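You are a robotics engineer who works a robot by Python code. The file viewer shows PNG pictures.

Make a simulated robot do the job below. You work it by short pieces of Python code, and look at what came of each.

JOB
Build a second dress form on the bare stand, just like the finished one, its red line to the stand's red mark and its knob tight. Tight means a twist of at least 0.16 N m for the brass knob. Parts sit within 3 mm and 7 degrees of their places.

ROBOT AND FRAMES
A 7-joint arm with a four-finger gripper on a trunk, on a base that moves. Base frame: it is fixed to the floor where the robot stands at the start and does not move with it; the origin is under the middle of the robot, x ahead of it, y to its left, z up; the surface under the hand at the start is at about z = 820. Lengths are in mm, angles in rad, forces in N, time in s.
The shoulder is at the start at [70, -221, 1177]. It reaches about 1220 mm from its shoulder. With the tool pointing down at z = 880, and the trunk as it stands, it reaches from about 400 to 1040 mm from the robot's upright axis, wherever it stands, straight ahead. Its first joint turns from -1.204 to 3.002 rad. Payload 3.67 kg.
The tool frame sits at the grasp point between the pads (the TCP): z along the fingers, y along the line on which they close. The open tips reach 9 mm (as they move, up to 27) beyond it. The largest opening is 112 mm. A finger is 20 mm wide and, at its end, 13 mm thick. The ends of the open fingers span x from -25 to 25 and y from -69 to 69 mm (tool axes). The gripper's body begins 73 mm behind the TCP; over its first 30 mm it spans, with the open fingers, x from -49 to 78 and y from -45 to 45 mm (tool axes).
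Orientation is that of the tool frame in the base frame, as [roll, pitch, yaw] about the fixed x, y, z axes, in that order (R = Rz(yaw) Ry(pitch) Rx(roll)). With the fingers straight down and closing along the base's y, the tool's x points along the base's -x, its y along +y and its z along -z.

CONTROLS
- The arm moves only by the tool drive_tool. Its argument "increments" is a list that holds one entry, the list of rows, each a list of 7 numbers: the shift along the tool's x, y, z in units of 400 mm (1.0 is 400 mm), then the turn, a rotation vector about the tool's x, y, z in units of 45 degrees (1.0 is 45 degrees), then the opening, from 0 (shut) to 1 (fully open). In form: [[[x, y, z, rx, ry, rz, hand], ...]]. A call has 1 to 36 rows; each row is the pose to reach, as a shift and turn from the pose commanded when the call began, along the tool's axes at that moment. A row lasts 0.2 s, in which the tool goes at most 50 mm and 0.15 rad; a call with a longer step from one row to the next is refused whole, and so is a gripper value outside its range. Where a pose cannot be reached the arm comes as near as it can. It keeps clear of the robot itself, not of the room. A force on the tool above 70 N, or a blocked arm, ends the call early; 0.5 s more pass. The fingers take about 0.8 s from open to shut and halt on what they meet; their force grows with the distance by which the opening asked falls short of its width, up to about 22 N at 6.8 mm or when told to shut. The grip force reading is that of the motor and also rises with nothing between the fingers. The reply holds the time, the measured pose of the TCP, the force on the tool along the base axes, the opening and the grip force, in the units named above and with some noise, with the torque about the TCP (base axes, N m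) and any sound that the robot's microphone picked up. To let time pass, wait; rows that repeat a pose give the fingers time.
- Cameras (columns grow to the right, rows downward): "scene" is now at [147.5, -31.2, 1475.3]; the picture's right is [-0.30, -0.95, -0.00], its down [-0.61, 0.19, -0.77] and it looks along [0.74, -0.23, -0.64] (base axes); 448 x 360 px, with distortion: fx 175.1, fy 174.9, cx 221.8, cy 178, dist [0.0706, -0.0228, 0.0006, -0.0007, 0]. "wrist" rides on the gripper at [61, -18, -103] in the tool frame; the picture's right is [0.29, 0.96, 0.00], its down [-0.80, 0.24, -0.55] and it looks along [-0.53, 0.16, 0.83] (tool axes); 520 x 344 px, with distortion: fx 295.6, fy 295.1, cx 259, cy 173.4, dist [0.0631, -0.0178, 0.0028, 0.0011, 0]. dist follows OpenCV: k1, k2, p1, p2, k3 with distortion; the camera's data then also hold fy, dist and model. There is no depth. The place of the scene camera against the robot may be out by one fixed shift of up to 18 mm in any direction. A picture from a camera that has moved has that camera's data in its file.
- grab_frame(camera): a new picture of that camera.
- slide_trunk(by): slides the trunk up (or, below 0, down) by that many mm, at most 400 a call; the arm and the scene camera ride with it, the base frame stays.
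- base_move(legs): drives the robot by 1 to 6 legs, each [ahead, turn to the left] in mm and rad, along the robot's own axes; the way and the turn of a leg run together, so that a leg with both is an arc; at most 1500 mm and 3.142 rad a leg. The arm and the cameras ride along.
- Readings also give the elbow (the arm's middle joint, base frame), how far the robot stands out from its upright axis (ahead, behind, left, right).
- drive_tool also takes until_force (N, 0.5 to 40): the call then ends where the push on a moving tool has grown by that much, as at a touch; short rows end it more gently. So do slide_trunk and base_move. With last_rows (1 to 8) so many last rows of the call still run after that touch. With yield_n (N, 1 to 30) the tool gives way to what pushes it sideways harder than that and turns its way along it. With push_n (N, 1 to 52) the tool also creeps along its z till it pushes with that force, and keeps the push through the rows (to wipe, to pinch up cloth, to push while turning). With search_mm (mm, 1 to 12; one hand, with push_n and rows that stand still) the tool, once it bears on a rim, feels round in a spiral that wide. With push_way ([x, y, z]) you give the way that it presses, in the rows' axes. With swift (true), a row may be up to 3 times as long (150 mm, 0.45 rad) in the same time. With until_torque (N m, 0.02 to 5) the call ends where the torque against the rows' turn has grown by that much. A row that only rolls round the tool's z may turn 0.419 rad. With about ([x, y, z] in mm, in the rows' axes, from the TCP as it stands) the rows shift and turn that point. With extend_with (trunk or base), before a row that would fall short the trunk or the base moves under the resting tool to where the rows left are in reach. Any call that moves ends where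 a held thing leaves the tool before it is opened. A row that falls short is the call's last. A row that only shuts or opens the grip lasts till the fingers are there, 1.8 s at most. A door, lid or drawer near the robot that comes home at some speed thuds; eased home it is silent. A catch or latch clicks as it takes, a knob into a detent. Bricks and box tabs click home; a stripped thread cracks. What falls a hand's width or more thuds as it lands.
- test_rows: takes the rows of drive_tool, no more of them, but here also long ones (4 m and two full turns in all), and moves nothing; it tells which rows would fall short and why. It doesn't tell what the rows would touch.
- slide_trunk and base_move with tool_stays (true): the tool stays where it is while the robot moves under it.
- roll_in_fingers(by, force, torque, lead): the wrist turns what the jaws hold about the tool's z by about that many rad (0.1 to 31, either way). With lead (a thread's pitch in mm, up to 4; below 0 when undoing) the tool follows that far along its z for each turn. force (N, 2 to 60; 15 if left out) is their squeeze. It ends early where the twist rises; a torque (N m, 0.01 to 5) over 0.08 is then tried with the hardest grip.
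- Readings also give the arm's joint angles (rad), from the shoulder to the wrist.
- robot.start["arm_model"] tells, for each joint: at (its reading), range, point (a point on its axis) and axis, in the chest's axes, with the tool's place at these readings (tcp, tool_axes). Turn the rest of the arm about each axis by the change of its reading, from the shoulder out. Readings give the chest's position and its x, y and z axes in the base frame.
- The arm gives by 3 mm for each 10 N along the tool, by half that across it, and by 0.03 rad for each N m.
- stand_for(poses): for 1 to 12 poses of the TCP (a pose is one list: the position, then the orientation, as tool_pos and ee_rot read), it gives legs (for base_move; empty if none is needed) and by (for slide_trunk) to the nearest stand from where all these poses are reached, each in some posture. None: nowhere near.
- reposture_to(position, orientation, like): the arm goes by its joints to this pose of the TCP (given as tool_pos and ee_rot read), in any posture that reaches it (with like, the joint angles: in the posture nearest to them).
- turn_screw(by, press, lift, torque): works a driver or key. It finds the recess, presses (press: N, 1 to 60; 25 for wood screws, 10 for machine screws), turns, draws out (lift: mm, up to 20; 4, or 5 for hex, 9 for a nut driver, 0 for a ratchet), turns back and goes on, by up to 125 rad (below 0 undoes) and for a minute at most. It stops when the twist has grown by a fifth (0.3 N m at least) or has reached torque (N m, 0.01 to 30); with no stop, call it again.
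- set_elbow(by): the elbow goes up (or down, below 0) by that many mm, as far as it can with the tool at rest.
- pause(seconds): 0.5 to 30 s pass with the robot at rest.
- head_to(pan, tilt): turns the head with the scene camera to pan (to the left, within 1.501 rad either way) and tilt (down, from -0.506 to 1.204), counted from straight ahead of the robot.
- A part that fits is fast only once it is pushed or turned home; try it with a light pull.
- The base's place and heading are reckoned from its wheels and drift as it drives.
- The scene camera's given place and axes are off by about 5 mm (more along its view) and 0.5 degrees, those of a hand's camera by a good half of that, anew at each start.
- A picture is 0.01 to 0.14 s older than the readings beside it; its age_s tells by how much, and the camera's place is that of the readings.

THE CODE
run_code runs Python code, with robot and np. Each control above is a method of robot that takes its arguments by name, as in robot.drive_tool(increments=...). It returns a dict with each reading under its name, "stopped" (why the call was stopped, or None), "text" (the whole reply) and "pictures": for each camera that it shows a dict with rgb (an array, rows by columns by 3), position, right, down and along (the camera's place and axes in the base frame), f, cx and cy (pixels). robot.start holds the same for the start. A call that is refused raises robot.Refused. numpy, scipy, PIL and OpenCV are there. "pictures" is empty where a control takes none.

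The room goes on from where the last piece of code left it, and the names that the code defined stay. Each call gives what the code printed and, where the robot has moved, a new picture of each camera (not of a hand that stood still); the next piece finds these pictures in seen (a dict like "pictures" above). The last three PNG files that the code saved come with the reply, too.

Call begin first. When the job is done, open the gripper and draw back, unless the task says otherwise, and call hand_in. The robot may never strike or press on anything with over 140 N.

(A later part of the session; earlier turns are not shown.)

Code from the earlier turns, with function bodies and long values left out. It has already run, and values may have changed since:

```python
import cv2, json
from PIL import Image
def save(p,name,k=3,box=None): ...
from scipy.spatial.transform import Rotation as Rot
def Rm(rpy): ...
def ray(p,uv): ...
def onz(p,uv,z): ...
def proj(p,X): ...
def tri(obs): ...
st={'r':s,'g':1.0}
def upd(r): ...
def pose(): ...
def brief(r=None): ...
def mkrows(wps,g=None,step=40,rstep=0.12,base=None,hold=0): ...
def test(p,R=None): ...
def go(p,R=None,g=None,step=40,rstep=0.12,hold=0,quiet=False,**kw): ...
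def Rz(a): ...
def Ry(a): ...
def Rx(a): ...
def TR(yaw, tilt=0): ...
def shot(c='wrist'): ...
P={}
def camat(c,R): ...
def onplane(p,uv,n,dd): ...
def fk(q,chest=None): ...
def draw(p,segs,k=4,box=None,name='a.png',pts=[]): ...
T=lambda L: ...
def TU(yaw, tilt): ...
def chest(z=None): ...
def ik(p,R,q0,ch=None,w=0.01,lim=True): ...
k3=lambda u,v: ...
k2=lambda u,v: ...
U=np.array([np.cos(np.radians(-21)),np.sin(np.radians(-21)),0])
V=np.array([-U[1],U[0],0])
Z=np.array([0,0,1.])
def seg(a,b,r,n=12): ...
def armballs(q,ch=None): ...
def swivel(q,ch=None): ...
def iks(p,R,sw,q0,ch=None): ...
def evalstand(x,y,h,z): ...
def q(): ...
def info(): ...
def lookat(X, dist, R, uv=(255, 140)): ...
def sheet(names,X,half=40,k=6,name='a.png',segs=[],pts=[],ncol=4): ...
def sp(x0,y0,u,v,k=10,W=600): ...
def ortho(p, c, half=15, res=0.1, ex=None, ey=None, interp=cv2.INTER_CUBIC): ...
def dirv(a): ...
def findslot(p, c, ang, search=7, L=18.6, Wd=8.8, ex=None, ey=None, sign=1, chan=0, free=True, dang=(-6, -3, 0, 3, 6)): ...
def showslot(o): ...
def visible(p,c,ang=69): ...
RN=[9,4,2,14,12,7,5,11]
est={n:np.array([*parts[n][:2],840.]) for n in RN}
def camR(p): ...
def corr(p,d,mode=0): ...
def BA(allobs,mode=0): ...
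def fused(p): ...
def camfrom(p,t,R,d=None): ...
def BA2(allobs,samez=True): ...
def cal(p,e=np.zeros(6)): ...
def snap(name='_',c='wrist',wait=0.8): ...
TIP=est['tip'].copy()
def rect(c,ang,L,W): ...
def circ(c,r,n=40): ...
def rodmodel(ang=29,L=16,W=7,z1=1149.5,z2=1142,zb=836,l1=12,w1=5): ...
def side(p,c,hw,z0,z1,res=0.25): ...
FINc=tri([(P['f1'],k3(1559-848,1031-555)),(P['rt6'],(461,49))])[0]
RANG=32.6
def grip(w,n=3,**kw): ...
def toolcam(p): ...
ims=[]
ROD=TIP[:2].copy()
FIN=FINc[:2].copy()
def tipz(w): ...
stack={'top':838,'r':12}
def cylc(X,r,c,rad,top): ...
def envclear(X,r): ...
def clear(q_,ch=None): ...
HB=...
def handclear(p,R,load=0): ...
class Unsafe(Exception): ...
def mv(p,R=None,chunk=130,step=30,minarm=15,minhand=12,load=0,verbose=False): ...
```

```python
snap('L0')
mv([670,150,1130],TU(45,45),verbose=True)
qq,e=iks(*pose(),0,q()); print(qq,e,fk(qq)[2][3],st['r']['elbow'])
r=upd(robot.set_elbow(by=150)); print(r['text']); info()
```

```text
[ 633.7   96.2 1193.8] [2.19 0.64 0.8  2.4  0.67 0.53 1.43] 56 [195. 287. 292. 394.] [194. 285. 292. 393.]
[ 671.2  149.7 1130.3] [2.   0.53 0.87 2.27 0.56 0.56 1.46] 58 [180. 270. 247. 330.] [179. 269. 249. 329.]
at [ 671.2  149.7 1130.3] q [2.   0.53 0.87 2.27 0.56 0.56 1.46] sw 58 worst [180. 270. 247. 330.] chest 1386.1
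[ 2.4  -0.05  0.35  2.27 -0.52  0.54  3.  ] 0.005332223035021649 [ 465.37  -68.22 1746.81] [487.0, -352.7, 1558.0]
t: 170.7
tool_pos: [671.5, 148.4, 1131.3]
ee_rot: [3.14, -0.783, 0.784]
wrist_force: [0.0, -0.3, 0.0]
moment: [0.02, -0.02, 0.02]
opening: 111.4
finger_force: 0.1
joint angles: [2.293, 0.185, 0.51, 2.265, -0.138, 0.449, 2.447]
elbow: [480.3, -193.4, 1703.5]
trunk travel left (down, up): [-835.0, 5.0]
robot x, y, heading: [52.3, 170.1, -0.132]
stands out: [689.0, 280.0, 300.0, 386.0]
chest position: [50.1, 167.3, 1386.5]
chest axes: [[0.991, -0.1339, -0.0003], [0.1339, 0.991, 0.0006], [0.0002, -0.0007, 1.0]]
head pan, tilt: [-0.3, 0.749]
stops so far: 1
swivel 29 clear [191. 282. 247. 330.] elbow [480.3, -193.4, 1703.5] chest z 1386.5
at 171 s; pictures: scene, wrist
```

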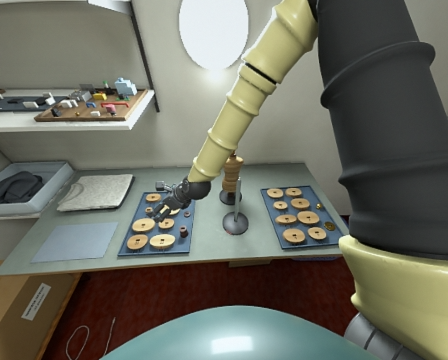

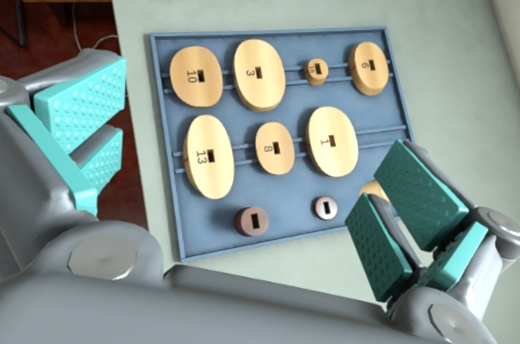

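```python
p=snap('L1'); ZS=846.9; angs={n:71.3 for n in RN}
for n,uv in {10:(201,76),3:(258,73),16:(317,69),6:(372,66),13:(211,155),8:(276,146),1:(335,141)}.items():
    o=findslot(p,onz(p,uv,ZS),69); est[n]=o['c']; angs[n]=o['ang']; print(n,o['c'],round(o['ang'],1),round(o['L'],1),round(o['W'],1),round(o['con']))
est['spacer']=onz(p,(254.5,220),879); est['collar']=onz(p,(326.5,207),834); print(est['spacer'],est['collar'])
R=TU(45,45); mv(lookat(est['spacer'],200,R,(240,170)),R); snap('sp1')
R=TU(30,70); mv(est['spacer']+[-55,-32,60],R); snap('sp2')
sheet(['L1','sp1','sp2'],est['spacer']-[0,0,20],half=60,k=4,segs=[circ(est['spacer'],17.5)])
```

```text
10 [754.09 317.25 846.9 ] 66.5 18.3 8.1 106
3 [833.25 284.03 846.9 ] 66.3 18.1 8.1 100
16 [922.6  246.68 846.9 ] 67.6 18.1 8.0 102
6 [1010.75  209.45  846.9 ] 66.2 18.1 7.8 94
13 [704.81 210.09 846.9 ] 66.9 18.0 7.9 142
8 [792.89 172.87 846.9 ] 66.3 18.3 7.9 143
1 [875.37 138.43 846.9 ] 67.4 18.3 8.0 108
[703.26 104.43 879.  ] [814.53  57.1  834.  ]
at [693.1  96.7 960. ] q [ 1.93  0.27  0.44  2.09 -0.36  0.54  2.37] sw 34 worst [ 69. 191. 284. 159.] chest 1387.8
at [647.7  73.4 940. ] q [ 1.64  0.44  0.5   2.17 -0.62  1.19  2.36] sw 45 worst [ 90. 217. 449.  88.] chest 1388.9
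at 177 s; pictures: scene, wrist, a.png
```

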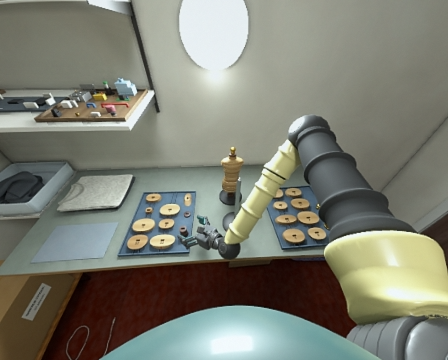

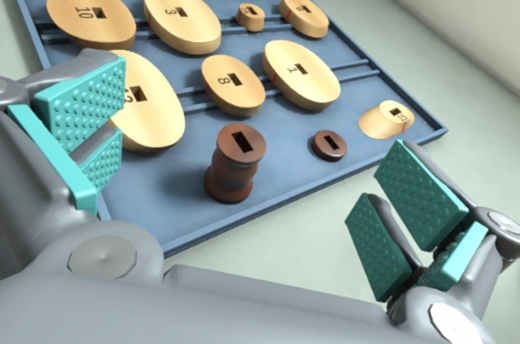

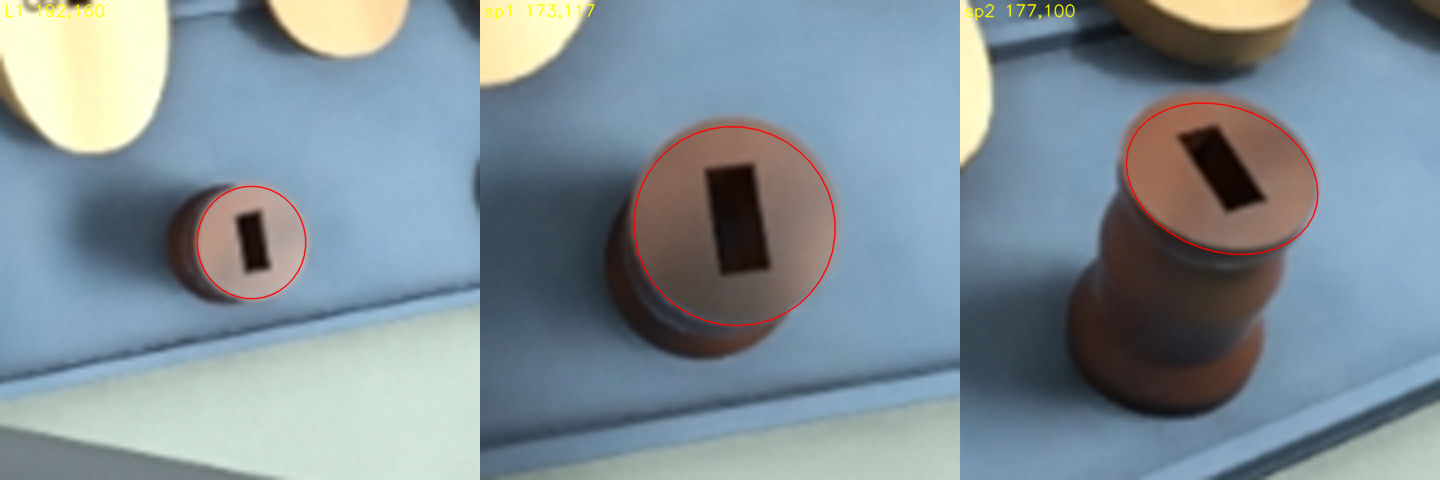

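```python
def trislot(names,c,ang,**kw):
    for it in range(2):
        os_=[findslot(P[n],c,ang,**kw) for n in names]
        c,res=tri([(P[n],proj(P[n],o['c'])) for n,o in zip(names,os_)]); ang=np.mean([o['ang'] for o in os_])
    print(c,res,[(round(o['ang'],1),round(o['L'],1),round(o['W'],1)) for o in os_]); return c,ang
est['spacer'],angs['spacer']=trislot(['L1','sp1','sp2'],est['spacer'],66)
est['collar'],angs['collar']=trislot(['L1','sp1','sp2'],est['collar'],60,search=4,dang=range(-20,21,4))
for n in (8,1): trislot(['L1','sp1','sp2'],est[n],66)
c=est['spacer']; prof=[(0,20),(5,20),(15,15.5),(33,18.3),(48,15.5),(52,17.5),(55,17.5)]
sheet(['sp1','sp2'],c-[0,0,25],half=50,k=6,segs=[circ([c[0],c[1],c[2]-55+h],r_) for h,r_ in prof])
```

```text
[703.19 104.92 880.87] [array([-0.2, -0.3]), array([-0.3,  0.4]), array([ 0.7, -0. ])] [(np.float64(67.9), np.float64(18.1), np.float64(8.0)), (np.float64(67.3), np.float64(18.6), np.float64(8.6)), (np.float64(67.2), np.float64(18.4), np.float64(8.3))]
[813.71  58.35 835.69] [array([-0.1, -0.4]), array([-0.3,  0.4]), array([ 0.5, -0. ])] [(np.float64(66.6), np.float64(18.0), np.float64(7.6)), (np.float64(67.0), np.float64(18.5), np.float64(8.3)), (np.float64(67.2), np.float64(18.4), np.float64(7.9))]
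[792.47 173.22 847.95] [array([-0.2, -0.2]), array([-0.2,  0.4]), array([ 0.4, -0.1])] [(np.float64(66.4), np.float64(18.3), np.float64(7.8)), (np.float64(67.1), np.float64(18.3), np.float64(8.4)), (np.float64(66.7), np.float64(18.1), np.float64(8.0))]
[874.98 138.78 847.7 ] [array([-0.1, -0.2]), array([-0.4,  0.4]), array([ 0.4, -0.1])] [(np.float64(67.3), np.float64(18.3), np.float64(8.0)), (np.float64(67.3), np.float64(18.2), np.float64(8.3)), (np.float64(67.3), np.float64(18.5), np.float64(7.7))]
at 177 s; pictures: a.png
```

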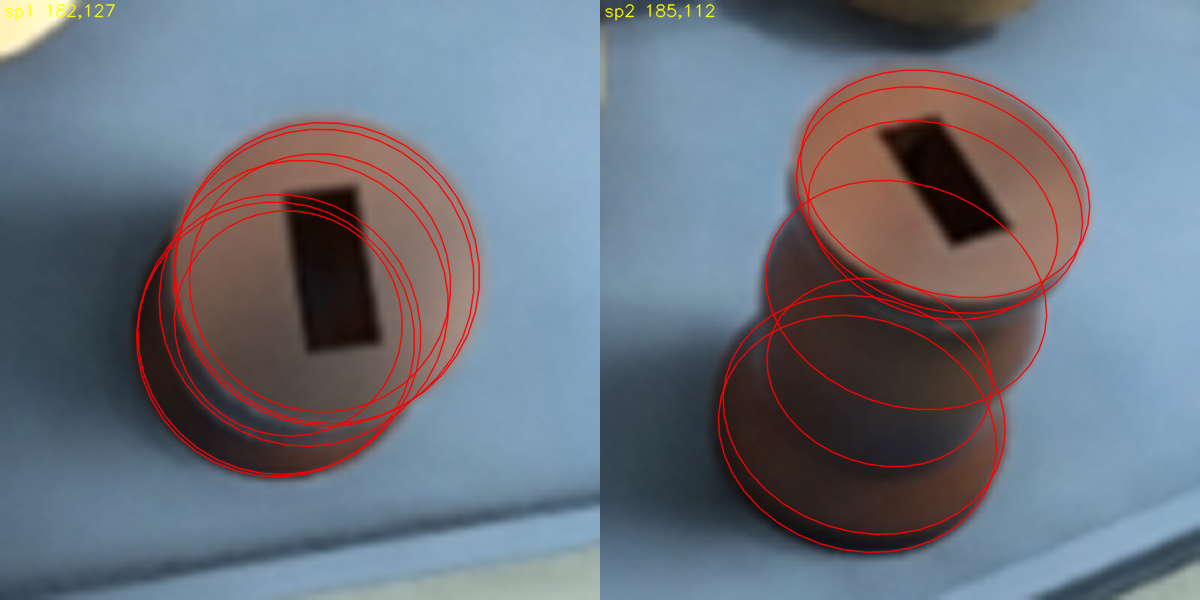

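```python
def fine(p,R,tol=0.7,n=3,name='_'):
    # small corrections on the fused pose
    for i in range(n):
        c=snap(name,wait=0.5); e=np.array(p)-c['T']; er=Rot.from_matrix(R@c['R'].T).as_rotvec()
        if np.linalg.norm(e)<tol and np.linalg.norm(er)<0.005: break
        if i==n-1: break
        upd(robot.drive_tool(increments=[mkrows([(p,R)],base=(c['T'],c['R']),step=10,hold=1)]))
    print('fine err',e,np.round(er*1000,1),'F',st['r']['wrist_force']); return c
def rel(dp,drot=None,step=10,hold=0,**kw):
    p0,R0=pose(); R1=R0 if drot is None else drot@R0
    return upd(robot.drive_tool(increments=[mkrows([(p0+np.array(dp,float),R1)],step=step,hold=hold)],**kw))
est['spacer'][2]=880.5
ph=50; R=TU(ph,45); G=est['spacer']-8*dirv(ph)-[0,0,5]
grip(66)
mv(G+[0,0,55],R); fine(G+[0,0,55],R)
r=rel([0,0,-55],until_force=6); brief(); info()
c=fine(G,R,name='pre')
o=findslot(c,est['spacer'],67); print(o['c'],o['ang'],c['R'].T@(o['c']-c['T']))
```

```text
at [697.6 101.3 931.1] q [ 1.88  0.27  0.44  2.03 -0.48  0.49  2.4 ] sw 34 worst [ 49. 173. 338. 130.] chest 1385.8
fine err [-0.43  0.32 -0.27] [-1.6 -6.2  0.4] F [-0.4, 0.4, -0.8]
t 185.3 pos [698.3, 98.5, 875.3] rot [-3.135, -0.783, 0.867] F [0.0, 0.0, 0.2] M [-0.01, 0.01, -0.01] open 66.4 0.0 stop None q [1.778, 0.274, 0.447, 1.958, -0.525, 0.496, 2.4]
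swivel 35 clear [ 28. 161. 359.  75.] elbow [568.1, -250.0, 1454.0] chest z 1384.1
fine err [ 0.51 -0.04 -0.26] [ 2.2  0.2 -0.7] F [0.9, -0.2, -0.1]
[703.21 105.24 880.5 ] 67.03821808428393 [9.4  0.24 2.68]
at 188 s; pictures: scene, wrist
```

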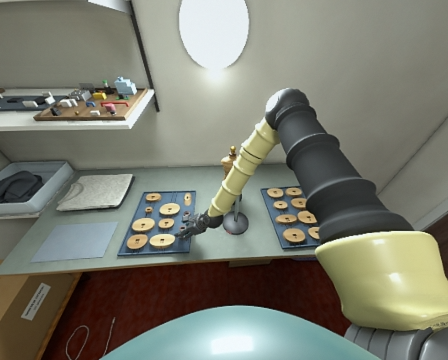

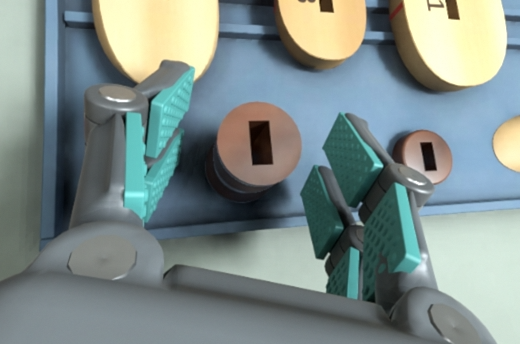

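```python
def closeon(w0,w1,n=8):
    rows=[[0,0,0,0,0,0,float(w/112)] for w in np.linspace(w0,w1,n+1)[1:]]; rows+=[rows[-1]]*2; st['g']=w1/112
    return upd(robot.drive_tool(increments=[rows]))
H={}
def inhand(c,prev,**kw):
    # prev: (slot centre, long axis, up) in tool axes
    t=toolcam(c); ex=prev[1]; ey=np.cross(prev[1],prev[2])
    o=findslot(t,prev[0],0,ex=ex,ey=ey,**kw); a=np.radians(o['x'][2])
    print('in hand shift',o['x'][:3],'size',o['x'][3:],'con',round(o['con']))
    return (o['c'],ex*np.cos(a)+ey*np.sin(a),prev[2]),o
hold0=(c['R'].T@(o['c']-c['T']),c['R'].T@dirv(o['ang']),c['R'].T@Z)
r=closeon(66,26); brief()
c=snap('shut'); h1,o1=inhand(c,hold0,search=5)
r=rel([0,0,40]); brief()
c=snap('lift'); h2,o2=inhand(c,hold0,search=5); brief()
Image.fromarray(np.hstack([showslot(o1),showslot(o2)])).save('a.png')
```

```text
t 191.7 pos [697.3, 97.4, 876.3] rot [3.141, -0.784, 0.874] F [0.3, 0.7, -0.8] M [0.01, 0.0, 0.03] open 39.1 21.6 stop None q [1.775, 0.269, 0.443, 1.957, -0.527, 0.506, 2.4]
in hand shift [-0.15 -0.3  -0.  ] size [18.8  8.7] con 76
t 193.9 pos [697.3, 98.2, 915.8] rot [3.14, -0.784, 0.876] F [0.3, -0.2, -0.6] M [-0.03, 0.02, 0.01] open 39.1 20.9 stop None q [1.85, 0.274, 0.44, 2.011, -0.501, 0.492, 2.405]
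in hand shift [-0.15 -0.3   0.43] size [18.8   8.76] con 54
t 194.7 pos [697.2, 98.1, 915.7] rot [3.14, -0.784, 0.874] F [-0.3, 0.0, -0.5] M [0.02, 0.01, 0.0] open 39.1 21.4 stop None q [1.85, 0.274, 0.44, 2.011, -0.501, 0.492, 2.405]
at 195 s; pictures: scene, wrist, a.png
```

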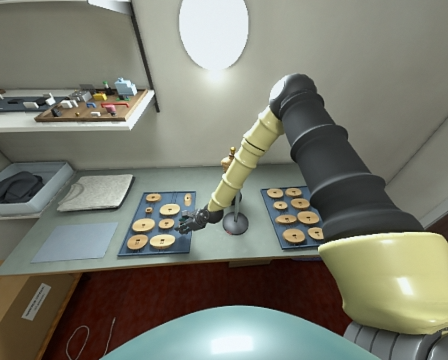

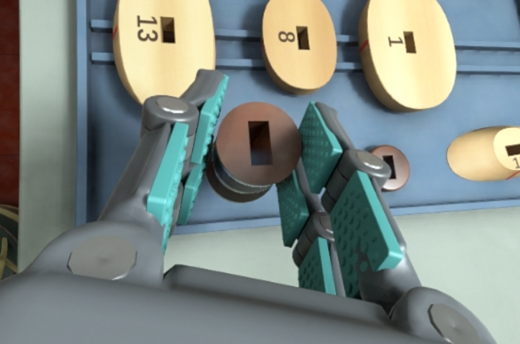

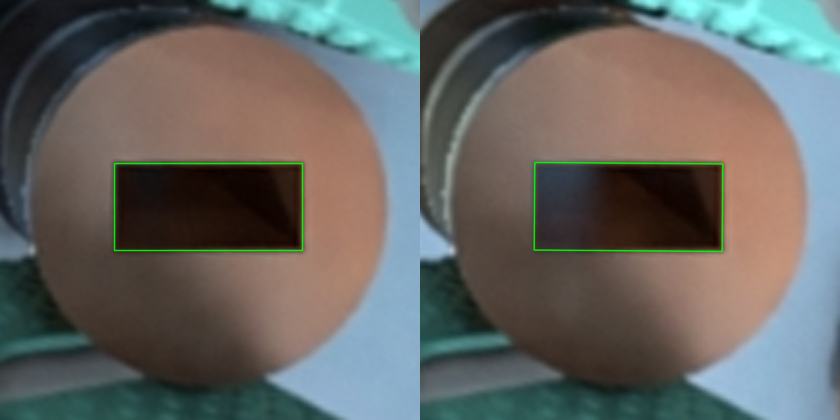

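```python
def over(h,ztop,ang=None):
    ang=RANG if ang is None else ang
    A=np.c_[h[1],np.cross(h[2],h[1]),h[2]]; B=np.c_[dirv(ang),dirv(ang+90),Z]; R=B@A.T
    return np.array([ROD[0],ROD[1],ztop])-R@h[0],R
hold=h2
T,R=over(hold,1250); print(T,Rot.from_matrix(R).as_euler('xyz',degrees=True))
mv([690,110,1100],None,verbose=True)
mv([660,20,1260],R,verbose=True)
mv(T+30*dirv(RANG+90),R,verbose=True)
c=snap('a1'); h3,o=inhand(c,hold,search=4)
sheet(['a1'],TIP,half=70,k=5,segs=rodmodel(RANG,18,8,1149.5,1143.5,837,13,6))
```

```text
[ 646.27 -170.74 1245.26] [179.87 -44.91  16.13]
[ 694.3  104.2 1007.7] [ 2.04  0.27  0.45  2.12 -0.43  0.44  2.43] 33 [ 84. 195. 298. 208.] [ 84. 196. 300. 207.]
[ 689.4  109.  1100. ] [ 2.22  0.29  0.46  2.2  -0.37  0.35  2.47] 32 [127. 221. 252. 300.] [128. 223. 254. 299.]
at [ 689.4  109.  1100. ] q [ 2.22  0.29  0.46  2.2  -0.37  0.35  2.47] sw 32 worst [ 84. 195. 252. 208.] chest 1386.8
[ 675.6   64.8 1180. ] [ 2.46  0.23  0.38  2.34 -0.12  0.45  2.59] 24 [162. 247. 275. 381.] [163. 249. 275. 379.]
[ 660.    23.8 1260.6] [2.69 0.2  0.36 2.42 0.28 0.45 2.54] 19 [213. 291. 304. 460.] [211. 289. 305. 459.]
at [ 660.    23.8 1260.6] q [2.69 0.2  0.36 2.42 0.28 0.45 2.54] sw 19 worst [162. 247. 275. 381.] chest 1387.0
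[ 645.2  -63.9 1253.5] [2.72 0.37 0.21 2.45 0.15 0.41 2.45] 24 [172. 256. 366. 453.] [173. 258. 364. 452.]
[ 630.5 -143.8 1245.4] [2.78 0.52 0.04 2.44 0.04 0.33 2.37] 29 [161. 243. 431. 446.] [160. 243. 433. 444.]
at [ 630.5 -143.8 1245.4] q [2.78 0.52 0.04 2.44 0.04 0.33 2.37] sw 29 worst [161. 243. 366. 446.] chest 1385.9
in hand shift [ 0.    0.05 -0.46] size [18.71  8.69] con 118
at 204 s; pictures: scene, wrist, a.png
```

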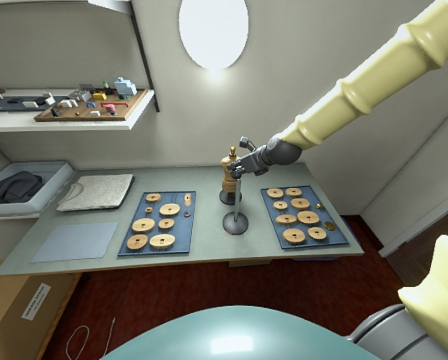

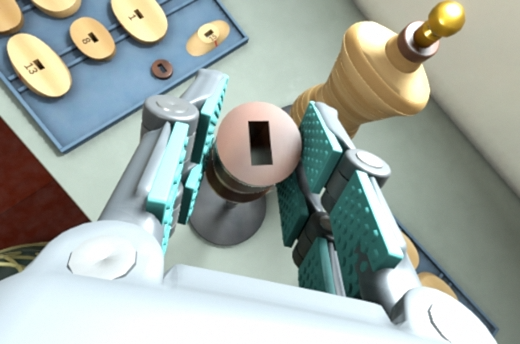

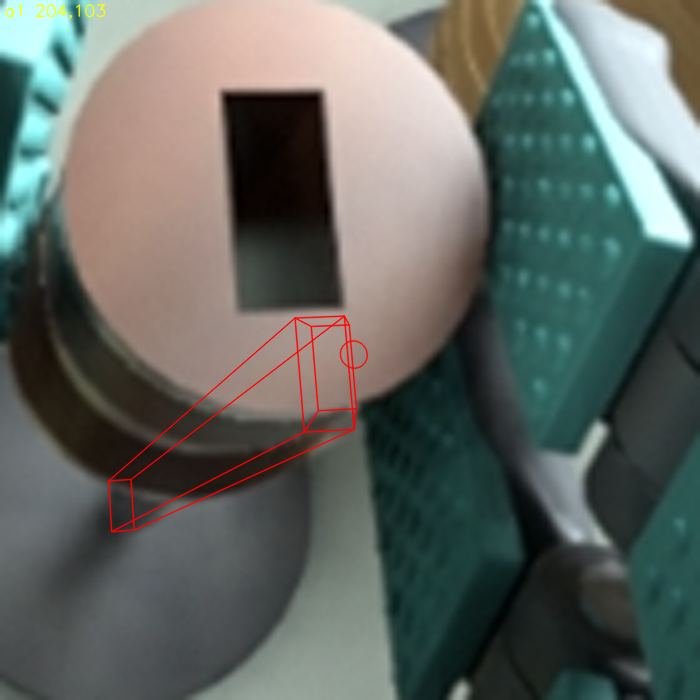

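```python
def slotnow(c,h): 
    return c['T']+c['R']@h[0], np.degrees(np.arctan2(*(c['R']@h[1])[1::-1])), (c['R']@h[2])[:2]*1000
def force(t=1.0):
    r=upd(robot.pause(seconds=t)); return np.array(r['wrist_force']),np.array(r['moment'])
T,R=over(hold,1223)
mv(T+[0,0,12],R,minhand=0); c=fine(T,R,tol=0.6,n=4); print(slotnow(c,hold)); F0,M0=force(); print(F0,M0)
r=rel([0,0,-20],step=3,until_force=4); brief(); print(force())
r=rel([0,0,-12],step=2,until_force=4) if not r['stopped'] else r; brief(); print(force())
c=snap('a2'); print(slotnow(c,hold)); h3,o=inhand(c,hold,search=4)
```

```text
at [ 645.7 -168.7 1231. ] q [2.74 0.57 0.02 2.4  0.   0.32 2.33] sw 31 worst [141. 219. 439. 429.] chest 1385.4
fine err [-1.36 -0.16  0.21] [-4.5 -5.9  2.6] F [0.0, -0.2, -1.1]
(array([ 655.66, -168.31, 1222.75]), np.float64(32.45153124998147), array([ 5.93, -4.52]))
[-1.1 -0.2 -0.5] [0.   0.01 0.02]
t 213.0 pos [646.8, -171.0, 1199.3] rot [-3.134, -0.781, 0.275] F [0.0, 0.5, 0.3] M [-0.02, 0.02, -0.02] open 39.1 21.3 stop None q [2.663, 0.599, 0.038, 2.388, -0.033, 0.365, 2.334]
(array([-0.1,  0.4, -0.4]), array([-0.02,  0.03,  0.04]))
t 215.5 pos [647.9, -170.8, 1187.3] rot [-3.138, -0.779, 0.274] F [-1.1, -0.2, 0.4] M [-0.04, 0.07, -0.02] open 39.1 21.6 stop None q [2.634, 0.607, 0.045, 2.384, -0.038, 0.384, 2.325]
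(array([-2. , -0.7,  0. ]), array([-0.03,  0.05, -0.01]))
(array([ 655.76, -167.87, 1191.72]), np.float64(32.4450339043515), array([ 6.63, -3.22]))
in hand shift [ 0.08  0.09 -0.77] size [18.71  8.7 ] con 117
at 217 s; pictures: scene, wrist
```

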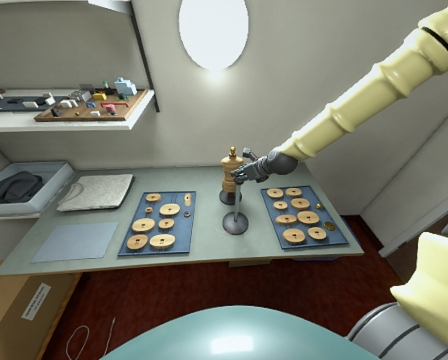

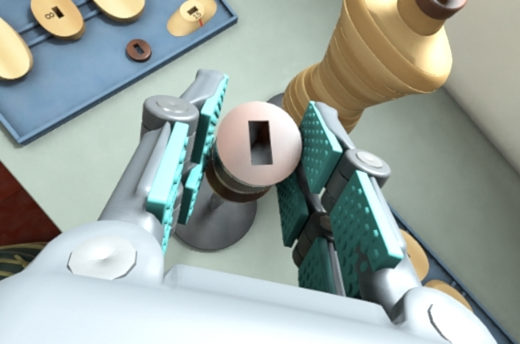

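```python
r=rel([-0.9,-0.3,-10],step=3,until_force=5); brief(); print(force())
r=rel([0,0,-30],step=4,until_force=5); brief(); print(force())
c=snap('a3'); print(slotnow(c,hold))
sheet(['a3'],TIP,half=50,k=7,segs=rodmodel(RANG,18,8,1149.5,1143.5,837,13,6)[:4])
```

```text
t 218.5 pos [646.6, -172.8, 1176.3] rot [-3.135, -0.781, 0.274] F [0.8, -0.3, -0.7] M [0.0, -0.03, 0.01] open 39.1 21.2 stop None q [2.609, 0.611, 0.044, 2.382, -0.072, 0.403, 2.344]
(array([-0.9, -0.2,  0. ]), array([ 0.  ,  0.03, -0.01]))
t 221.6 pos [647.4, -170.4, 1147.1] rot [-3.137, -0.779, 0.273] F [-1.3, -0.3, -1.2] M [0.01, 0.04, -0.02] open 39.1 21.1 stop None q [2.531, 0.635, 0.066, 2.372, -0.089, 0.456, 2.325]
(array([-0.5, -0.1, -0.4]), array([-0.04,  0.02,  0.03]))
(array([ 655.12, -168.99, 1151.93]), np.float64(32.52994205434567), array([ 3.16, -4.36]))
at 223 s; pictures: scene, wrist, a.png
```

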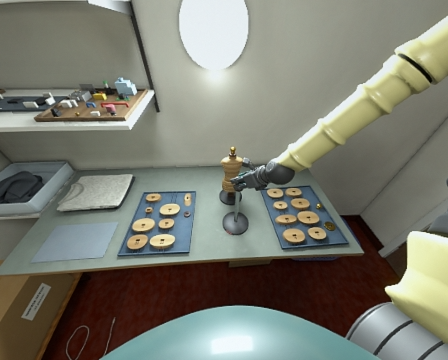

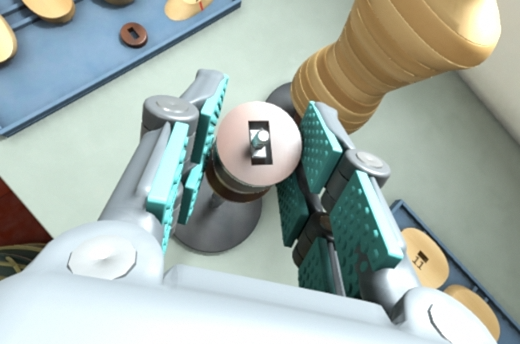

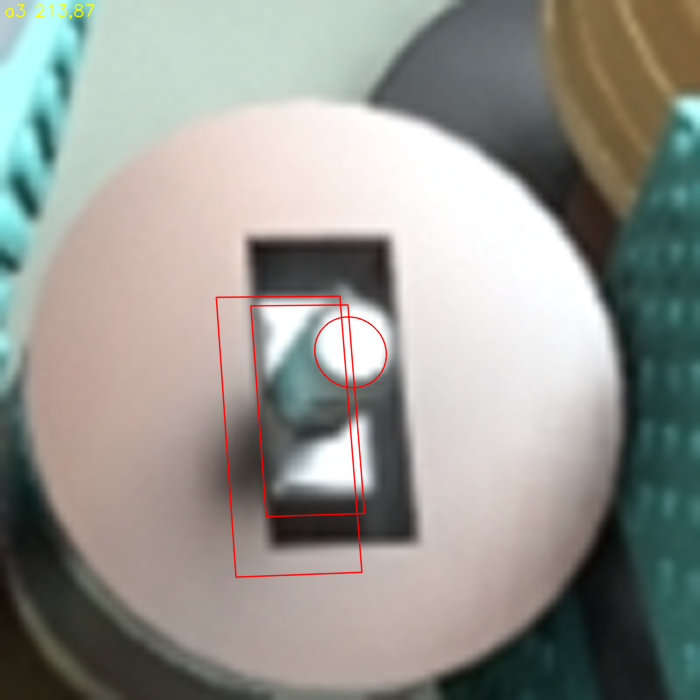

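```python
def trunk(by,**kw): return upd(robot.slide_trunk(by=float(by),**kw))
for by in (-70,-90,-90):
    r=trunk(by,until_force=6); brief(); F,M=force(0.6); print(F,M); c=snap('a4',wait=0); print(slotnow(c,hold))
    if r['stopped'] or np.hypot(*F[:2])>3: break
```

```text
t 228.6 pos [647.8, -170.5, 1076.2] rot [-3.136, -0.781, 0.275] F [0.3, -0.3, 0.0] M [-0.01, -0.01, 0.02] open 39.1 21.3 stop None q [2.527, 0.628, 0.063, 2.372, -0.108, 0.461, 2.344]
[ 0.1  1.  -0.4] [-0.02  0.02  0.01]
(array([ 654.51, -169.12, 1080.9 ]), np.float64(32.49448712715337), array([ 5.31, -4.77]))
t 235.3 pos [647.2, -170.9, 989.0] rot [-3.135, -0.782, 0.273] F [-1.2, 2.0, -0.6] M [-0.01, 0.0, -0.01] open 39.1 20.9 stop None q [2.529, 0.63, 0.063, 2.372, -0.105, 0.457, 2.342]
[-0.4  0.1  0.1] [0.01 0.02 0.02]
(array([ 653.97, -168.91,  991.05]), np.float64(32.494947093150785), array([ 3.95, -4.25]))
t 242.1 pos [646.1, -171.5, 897.6] rot [-3.135, -0.782, 0.273] F [0.8, 0.0, 0.1] M [0.0, -0.02, -0.03] open 39.1 21.2 stop None q [2.529, 0.632, 0.063, 2.374, -0.105, 0.459, 2.34]
[-0.6 -0.5 -0.4] [ 0.   -0.02  0.02]
(array([ 654.01, -168.83,  902.44]), np.float64(32.48987014553719), array([ 4.05, -4.56]))
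at 243 s; pictures: scene, wrist
```

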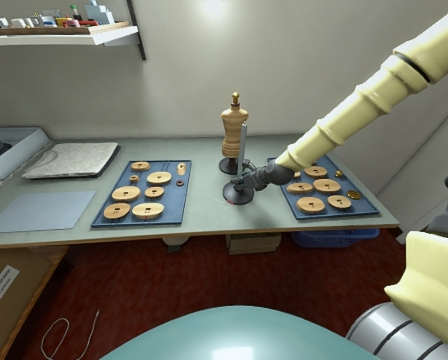

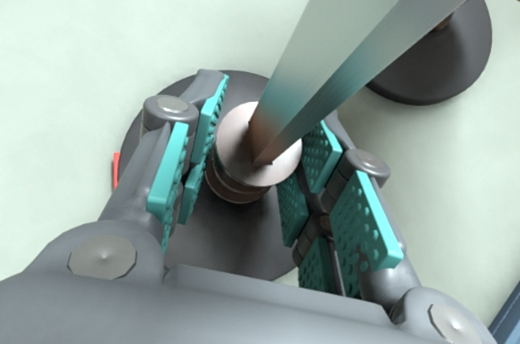

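```python
r=rel([0,0,-14],step=1,until_force=3); brief(); print(force(0.6)); c=snap('a5',wait=0); print(slotnow(c,hold))
r=grip(64,n=4); brief()
def heading(): 
    R=pose()[1]; return np.degrees(np.arctan2(R[1,0],R[0,0]))
r=rel(-50*dirv(heading())+[0,0,25],step=10); brief()
c=snap('done_sp')
```

```text
t 245.6 pos [646.9, -171.6, 888.3] rot [-3.136, -0.78, 0.275] F [0.1, 0.5, 1.1] M [-0.02, -0.05, 0.04] open 39.1 21.6 stop stopped in row 12: the force on the tool changed by as much as was asked; the commanded pose now lies on the row's line, as far along as the tool got q [2.505, 0.642, 0.068, 2.368, -0.113, 0.473, 2.334]
(array([-0.4,  2.5,  1. ]), array([-0.01, -0.03,  0.04]))
(array([ 654.44, -168.53,  892.05]), np.float64(32.54742606818661), array([ 4.77, -4.03]))
t 247.3 pos [647.0, -172.1, 888.0] rot [-3.136, -0.78, 0.273] F [0.1, -0.6, -0.3] M [-0.04, 0.03, 0.01] open 64.1 0.0 stop None q [2.505, 0.642, 0.068, 2.368, -0.113, 0.473, 2.334]
t 248.9 pos [600.0, -185.0, 913.3] rot [-3.137, -0.786, 0.275] F [-0.2, -0.3, 0.6] M [-0.02, 0.0, 0.05] open 64.1 0.1 stop None q [2.642, 0.689, -0.038, 2.463, -0.124, 0.457, 2.292]
at 250 s; pictures: scene, wrist
```

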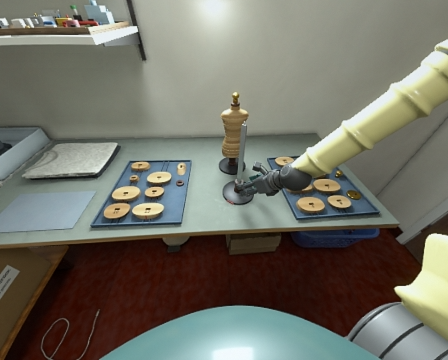

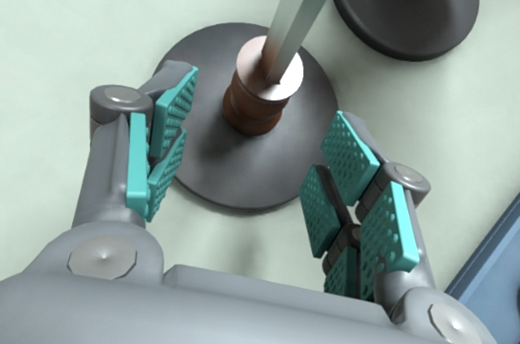

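```python
stack.update(top=892,r=20)
def trunk_to(z):
    by=z-st['r']['chest position'][2]
    if abs(by)>4: trunk(by)
trunk_to(1385); grip(80)
mv([540,-330,1150],TU(40,45))
est['plate']=onz(P['c11'],(206,62),833); print(est['plate'])
R=TU(71,45); mv(lookat(est['plate'],200,R,(240,170)),R); snap('pl1')
R=TU(71,65); mv(lookat(est['plate'],190,R,(240,200)),R); snap('pl2')
est['plate'],angs['plate']=trislot(['c8','c11','pl1','pl2'],est['plate'],70,dang=range(-12,13,4))
c=est['plate']
sheet(['c11','pl1','pl2'],c,half=65,k=4,segs=[circ(c,25),circ([c[0],c[1],825.5],25)])
```

```text
at [ 542.2 -327.9 1151.5] q [ 2.96  0.92 -0.48  2.24  0.47 -0.27  1.05] sw 38 worst [178. 261. 570. 353.] chest 1385.4
[ 431.24 -613.98  833.  ]
at [ 426.3 -630.5  905.8] q [ 2.26  1.24 -0.26  1.36  0.07 -1.09  0.62] sw 25 worst [312. 351. 736. 105.] chest 1384.6
at [ 420.9 -626.8  902.9] q [ 2.01  1.25 -0.09  1.26  0.29 -1.4   0.5 ] sw 22 worst [506. 577. 759.  62.] chest 1381.9
[ 431.45 -613.36  835.02] [array([-0.3,  0.6]), array([0.3, 0.9]), array([-0.2, -0.3]), array([-1.2,  0.4])] [(np.float64(71.7), np.float64(18.5), np.float64(8.6)), (np.float64(71.7), np.float64(18.4), np.float64(8.6)), (np.float64(71.7), np.float64(18.4), np.float64(8.5)), (np.float64(71.7), np.float64(18.3), np.float64(8.4))]
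at 267 s; pictures: scene, wrist, a.png
```

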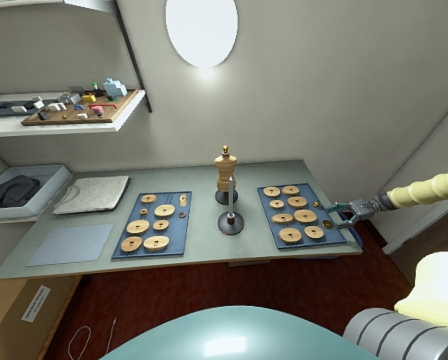

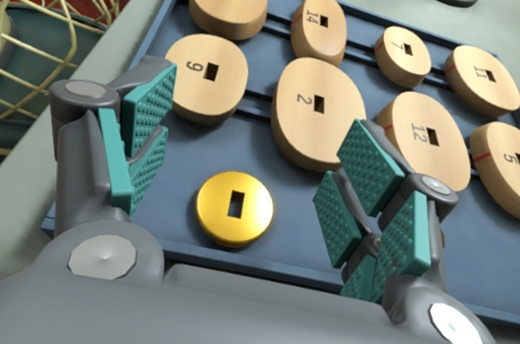

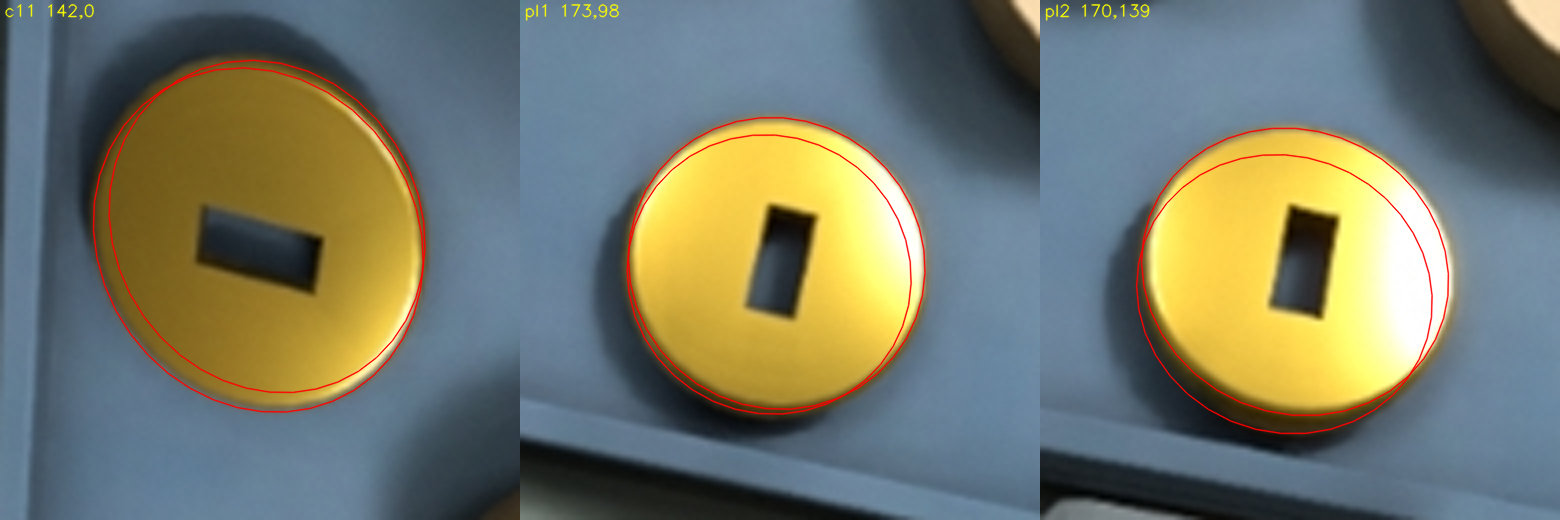

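```python
def corner(w,th=45):
    t=tipz(w); th=np.radians(th); return -25*np.cos(th)+t*np.sin(th), -25*np.sin(th)-t*np.cos(th)
def graspat(c,ph,w,zc,dh=0,th=45):
    hc,uc=corner(w,th); G=np.array([c[0],c[1],zc-uc])-(hc+dh)*dirv(ph); return G,TU(ph,th)
est['plate'][2]=833.5
G,R=graspat(est['plate'],71.7,50,826.3); print(G)
grip(64); mv(G+[0,0,35],R); c=fine(G+[0,0,25],R,name='pre0'); o=findslot(c,est['plate'],71.7); print(o['c'],o['ang'])
G,R=graspat(o['c'],o['ang'],50,826.3); c=fine(G+[0,0,8],R)
r=rel([0,0,-14],step=1,until_force=3); brief(); print(force(0.6)); c=snap('touch',wait=0); print(c['T'],G,'corner z',c['T'][2]+corner(64)[1])
r=rel([0,0,3],step=1); print(force(0.6)); c=snap('pre',wait=0); print(c['T'])
o=findslot(c,est['plate'],71.7); print(o['c'],o['ang'],c['R'].T@(o['c']-c['T']),(o['c']-c['T'])@dirv(o['ang']))
```

```text
[ 431.27 -613.89  862.21]
at [ 432.8 -611.   899.4] q [ 2.27  1.13 -0.35  1.47  0.21 -1.    0.54] sw 19 worst [509. 531. 758. 100.] chest 1384.6
fine err [ 0.21 -1.58  1.09] [-2.3  0.8  4.3] F [0.1, 0.3, -0.3]
[ 430.94 -613.62  833.5 ] 71.29288314841216
fine err [-0.66 -0.25 -0.78] [ 0.5 -2.3 -1.3] F [0.6, 0.7, 0.5]
t 279.3 pos [432.4, -613.9, 860.4] rot [-3.138, -0.784, 1.244] F [-0.1, -0.1, -0.5] M [0.03, -0.02, -0.02] open 64.3 0.1 stop stopped in row 13: the force on the tool changed by as much as was asked; the commanded pose now lies on the row's line, as far along as the tool got q [2.091, 1.176, -0.19, 1.377, 0.195, -1.021, 0.532]
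(array([0.4, 0.6, 0.1]), array([ 0.01, -0.04, -0.03]))
[ 431.78 -613.48  860.66] [ 430.76 -614.15  862.21] corner z 826.0786679606231
(array([ 1. , -0.1, -0.1]), array([0.01, 0.  , 0.01]))
[ 431.33 -614.36  862.52]
[ 431.61 -614.3   833.5 ] 71.69643998917537 [-20.37   0.33  20.68] 0.1532763212909759
at 282 s; pictures: scene, wrist
```

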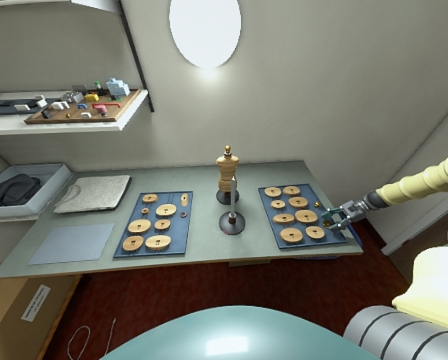

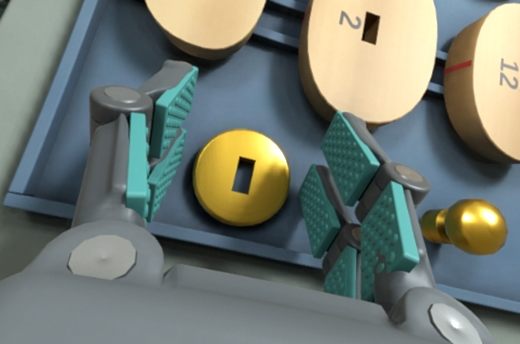

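```python
hold0=(c['R'].T@(o['c']-c['T']),c['R'].T@dirv(o['ang']),c['R'].T@Z)
r=closeon(64,38); brief()
c=snap('shut'); h1,o1=inhand(c,hold0,search=5)
r=rel([0,0,40]); brief()
c=snap('lift'); h2,o2=inhand(c,hold0,search=5); brief()
ims=[]
for n in ('pre','shut','lift'):
    t=toolcam(P[n]); ex=hold0[1];ey=np.cross(hold0[1],hold0[2])
    ims.append(draw(t,[[h2[0]+25*(ex*np.cos(a)+ey*np.sin(a)) for a in np.linspace(0,6.29,50)]],4,(170,105,320,255),None))
Image.fromarray(np.hstack(ims)).save('a.png')
```

```text
t 284.2 pos [430.7, -614.7, 862.6] rot [-3.139, -0.789, 1.24] F [0.3, -1.1, 1.0] M [-0.05, 0.02, 0.0] open 52.2 21.3 stop None q [2.119, 1.176, -0.209, 1.391, 0.194, -1.014, 0.538]
in hand shift [ 0.   -0.45  0.01] size [18.5  8.6] con 119
t 286.3 pos [431.4, -614.4, 904.0] rot [-3.142, -0.787, 1.243] F [0.6, 0.1, -0.9] M [-0.03, 0.02, 0.0] open 52.2 20.9 stop None q [2.281, 1.141, -0.353, 1.454, 0.199, -1.021, 0.548]
in hand shift [ 0.03 -0.74  1.34] size [18.68  8.17] con 43
t 287.1 pos [431.3, -614.6, 902.0] rot [-3.14, -0.787, 1.243] F [0.1, 0.5, -1.4] M [-0.02, 0.0, -0.02] open 52.2 21.4 stop None q [2.281, 1.143, -0.351, 1.454, 0.199, -1.021, 0.548]
at 287 s; pictures: scene, wrist, a.png
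```

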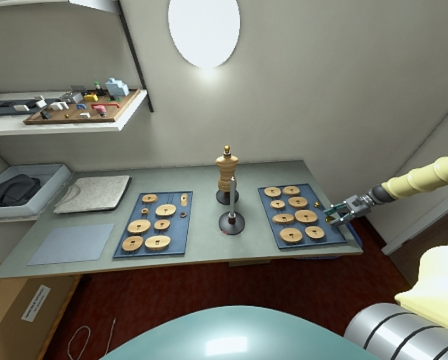

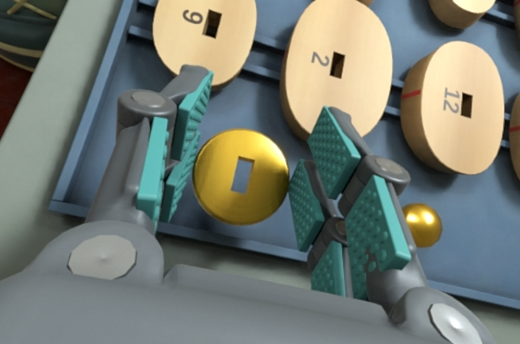

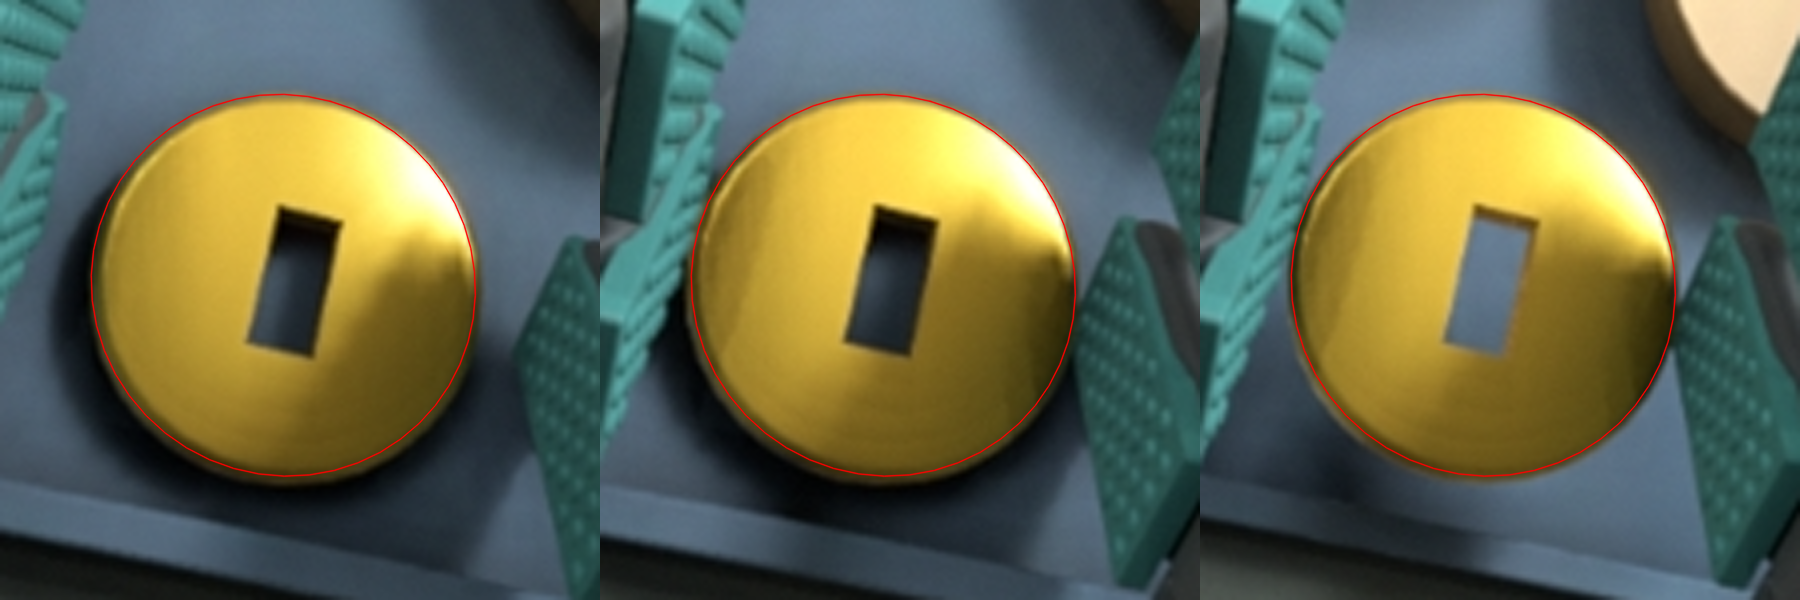

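```python
hold=h1
T,R=over(hold,1161.5+8+30)
mv([450,-560,1000]); mv([540,-330,T[2]+10],TU(45,45)); mv(T,R,minhand=0)
T,R=over(hold,1161.5+8+4); mv(T,R,minhand=-30); c=fine(T,R,n=2,name='al'); print(slotnow(c,hold))
def slotline(c,h,dz=0):
    C=c['T']+c['R']@h[0]; ex=c['R']@h[1]; up=c['R']@h[2]; ey=np.cross(up,ex)
    return [C-dz*up+a*9.4*ex+b*4.35*ey for a,b in [(1,1),(1,-1),(-1,-1),(-1,1),(1,1)]]
def showal(c,h,th,name='a.png'):
    uv=np.round(proj(c,c['T']+c['R']@h[0])).astype(int); box=(uv[0]-40,uv[1]-40,uv[0]+40,uv[1]+40)
    Image.fromarray(np.hstack([draw(c,[],7,box,None),draw(c,[slotline(c,h),slotline(c,h,th),circ(TIP,2.2)],7,box,None)])).save(name)
showal(c,hold,8)
```

```text
at [ 451.6 -560.3  999.4] q [ 2.5   1.02 -0.52  1.6   0.26 -1.03  0.57] sw 18 worst [479. 483. 744. 200.] chest 1381.2
at [ 540.9 -330.8 1237.2] q [ 2.8   0.38 -0.61  2.22  1.07 -0.81  0.61] sw 5 worst [285. 325. 652. 273.] chest 1380.0
at [ 655.1 -168.9 1229.7] q [ 2.71  0.32 -0.16  2.3   1.75 -0.45  0.44] sw 12 worst [136. 198. 447. 429.] chest 1380.0
at [ 653.5 -169.1 1203.2] q [ 2.65  0.29 -0.17  2.31  1.87 -0.5   0.31] sw 10 worst [112. 186. 447. 400.] chest 1378.4
fine err [-0.29  0.09 -0.35] [ 3.8 -2.7  1.5] F [0.1, 0.3, -1.2]
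(array([ 654.47, -168.63, 1173.84]), np.float64(32.51481292253182), array([2.71, 3.85]))
at 301 s; pictures: scene, wrist, a.png
```

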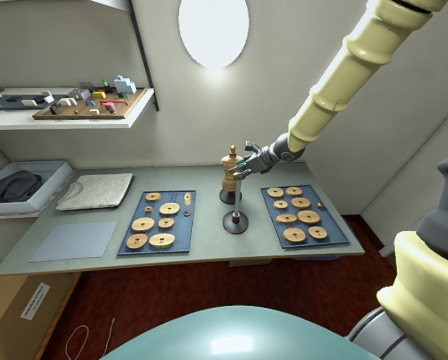

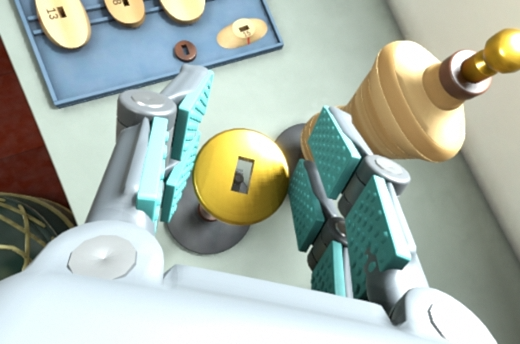

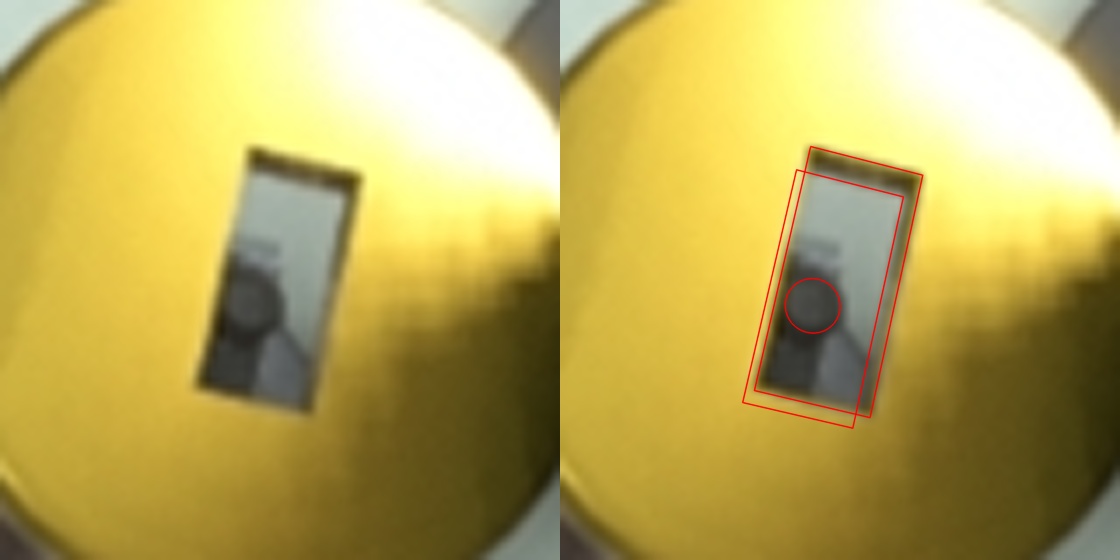

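```python
def thread(h,th):
    c=P['al']; zt=slotnow(c,h)[0][2]; d=zt-th-1138
    r=rel([0,0,-d],step=1.5,until_force=3.5); F,M=force(0.6); c=snap('th',wait=0); print('thread',r['stopped'],F,M,slotnow(c,h))
    return r['stopped'] is None,F,c
def lower(h,zgoal,F=None,above=7):
    c=snap('lo',wait=0)
    while True:
        C=slotnow(c,h)[0]; d=C[2]-zgoal-above
        if F is not None and np.hypot(*F[:2])>1.8:
            e=np.clip(F[:2]*0.25,-0.8,0.8); rel([e[0],e[1],0]); print('eased',e)
        if d<3: break
        r=trunk(-min(d,95),until_force=6); F,M=force(0.6); c=snap('lo',wait=0); print('lower',r['stopped'],F,slotnow(c,h)[0])
        if r['stopped']: return False
    return True
def setdown(h,extra=11):
    r=rel([0,0,-extra],step=0.8,until_force=2.5); F,M=force(0.6); c=snap('sd',wait=0); print('set',bool(r['stopped']),F,M,slotnow(c,h)); return r['stopped'],slotnow(c,h)[0][2]
ok,F,c=thread(hold,8)
if ok and lower(hold,900,F): print(setdown(hold))
```

```text
thread None [ 0.1  0.5 -1.6] [-0.01 -0.01 -0.02] (array([ 653.74, -167.73, 1145.19]), np.float64(32.41992440571135), array([2.92, 3.35]))
lower None [ 0.6  0.2 -0.3] [ 655.41 -167.73 1050.6 ]
lower None [ 0.1 -0.4 -2.2] [ 653.28 -168.44  955.53]
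lower None [ 0.2  0.2 -1.8] [ 653.85 -168.25  906.58]
set True [1.1 0.2 1.4] [ 0.01 -0.01 -0.03] (array([ 654.11, -168.79,  901.02]), np.float64(32.417958952263824), array([1.28, 2.82]))
("stopped in row 9: the force on the tool changed by as much as was asked; the commanded pose now lies on the row's line, as far along as the tool got", np.float64(901.0232499743347))
at 327 s; pictures: scene, wrist
```

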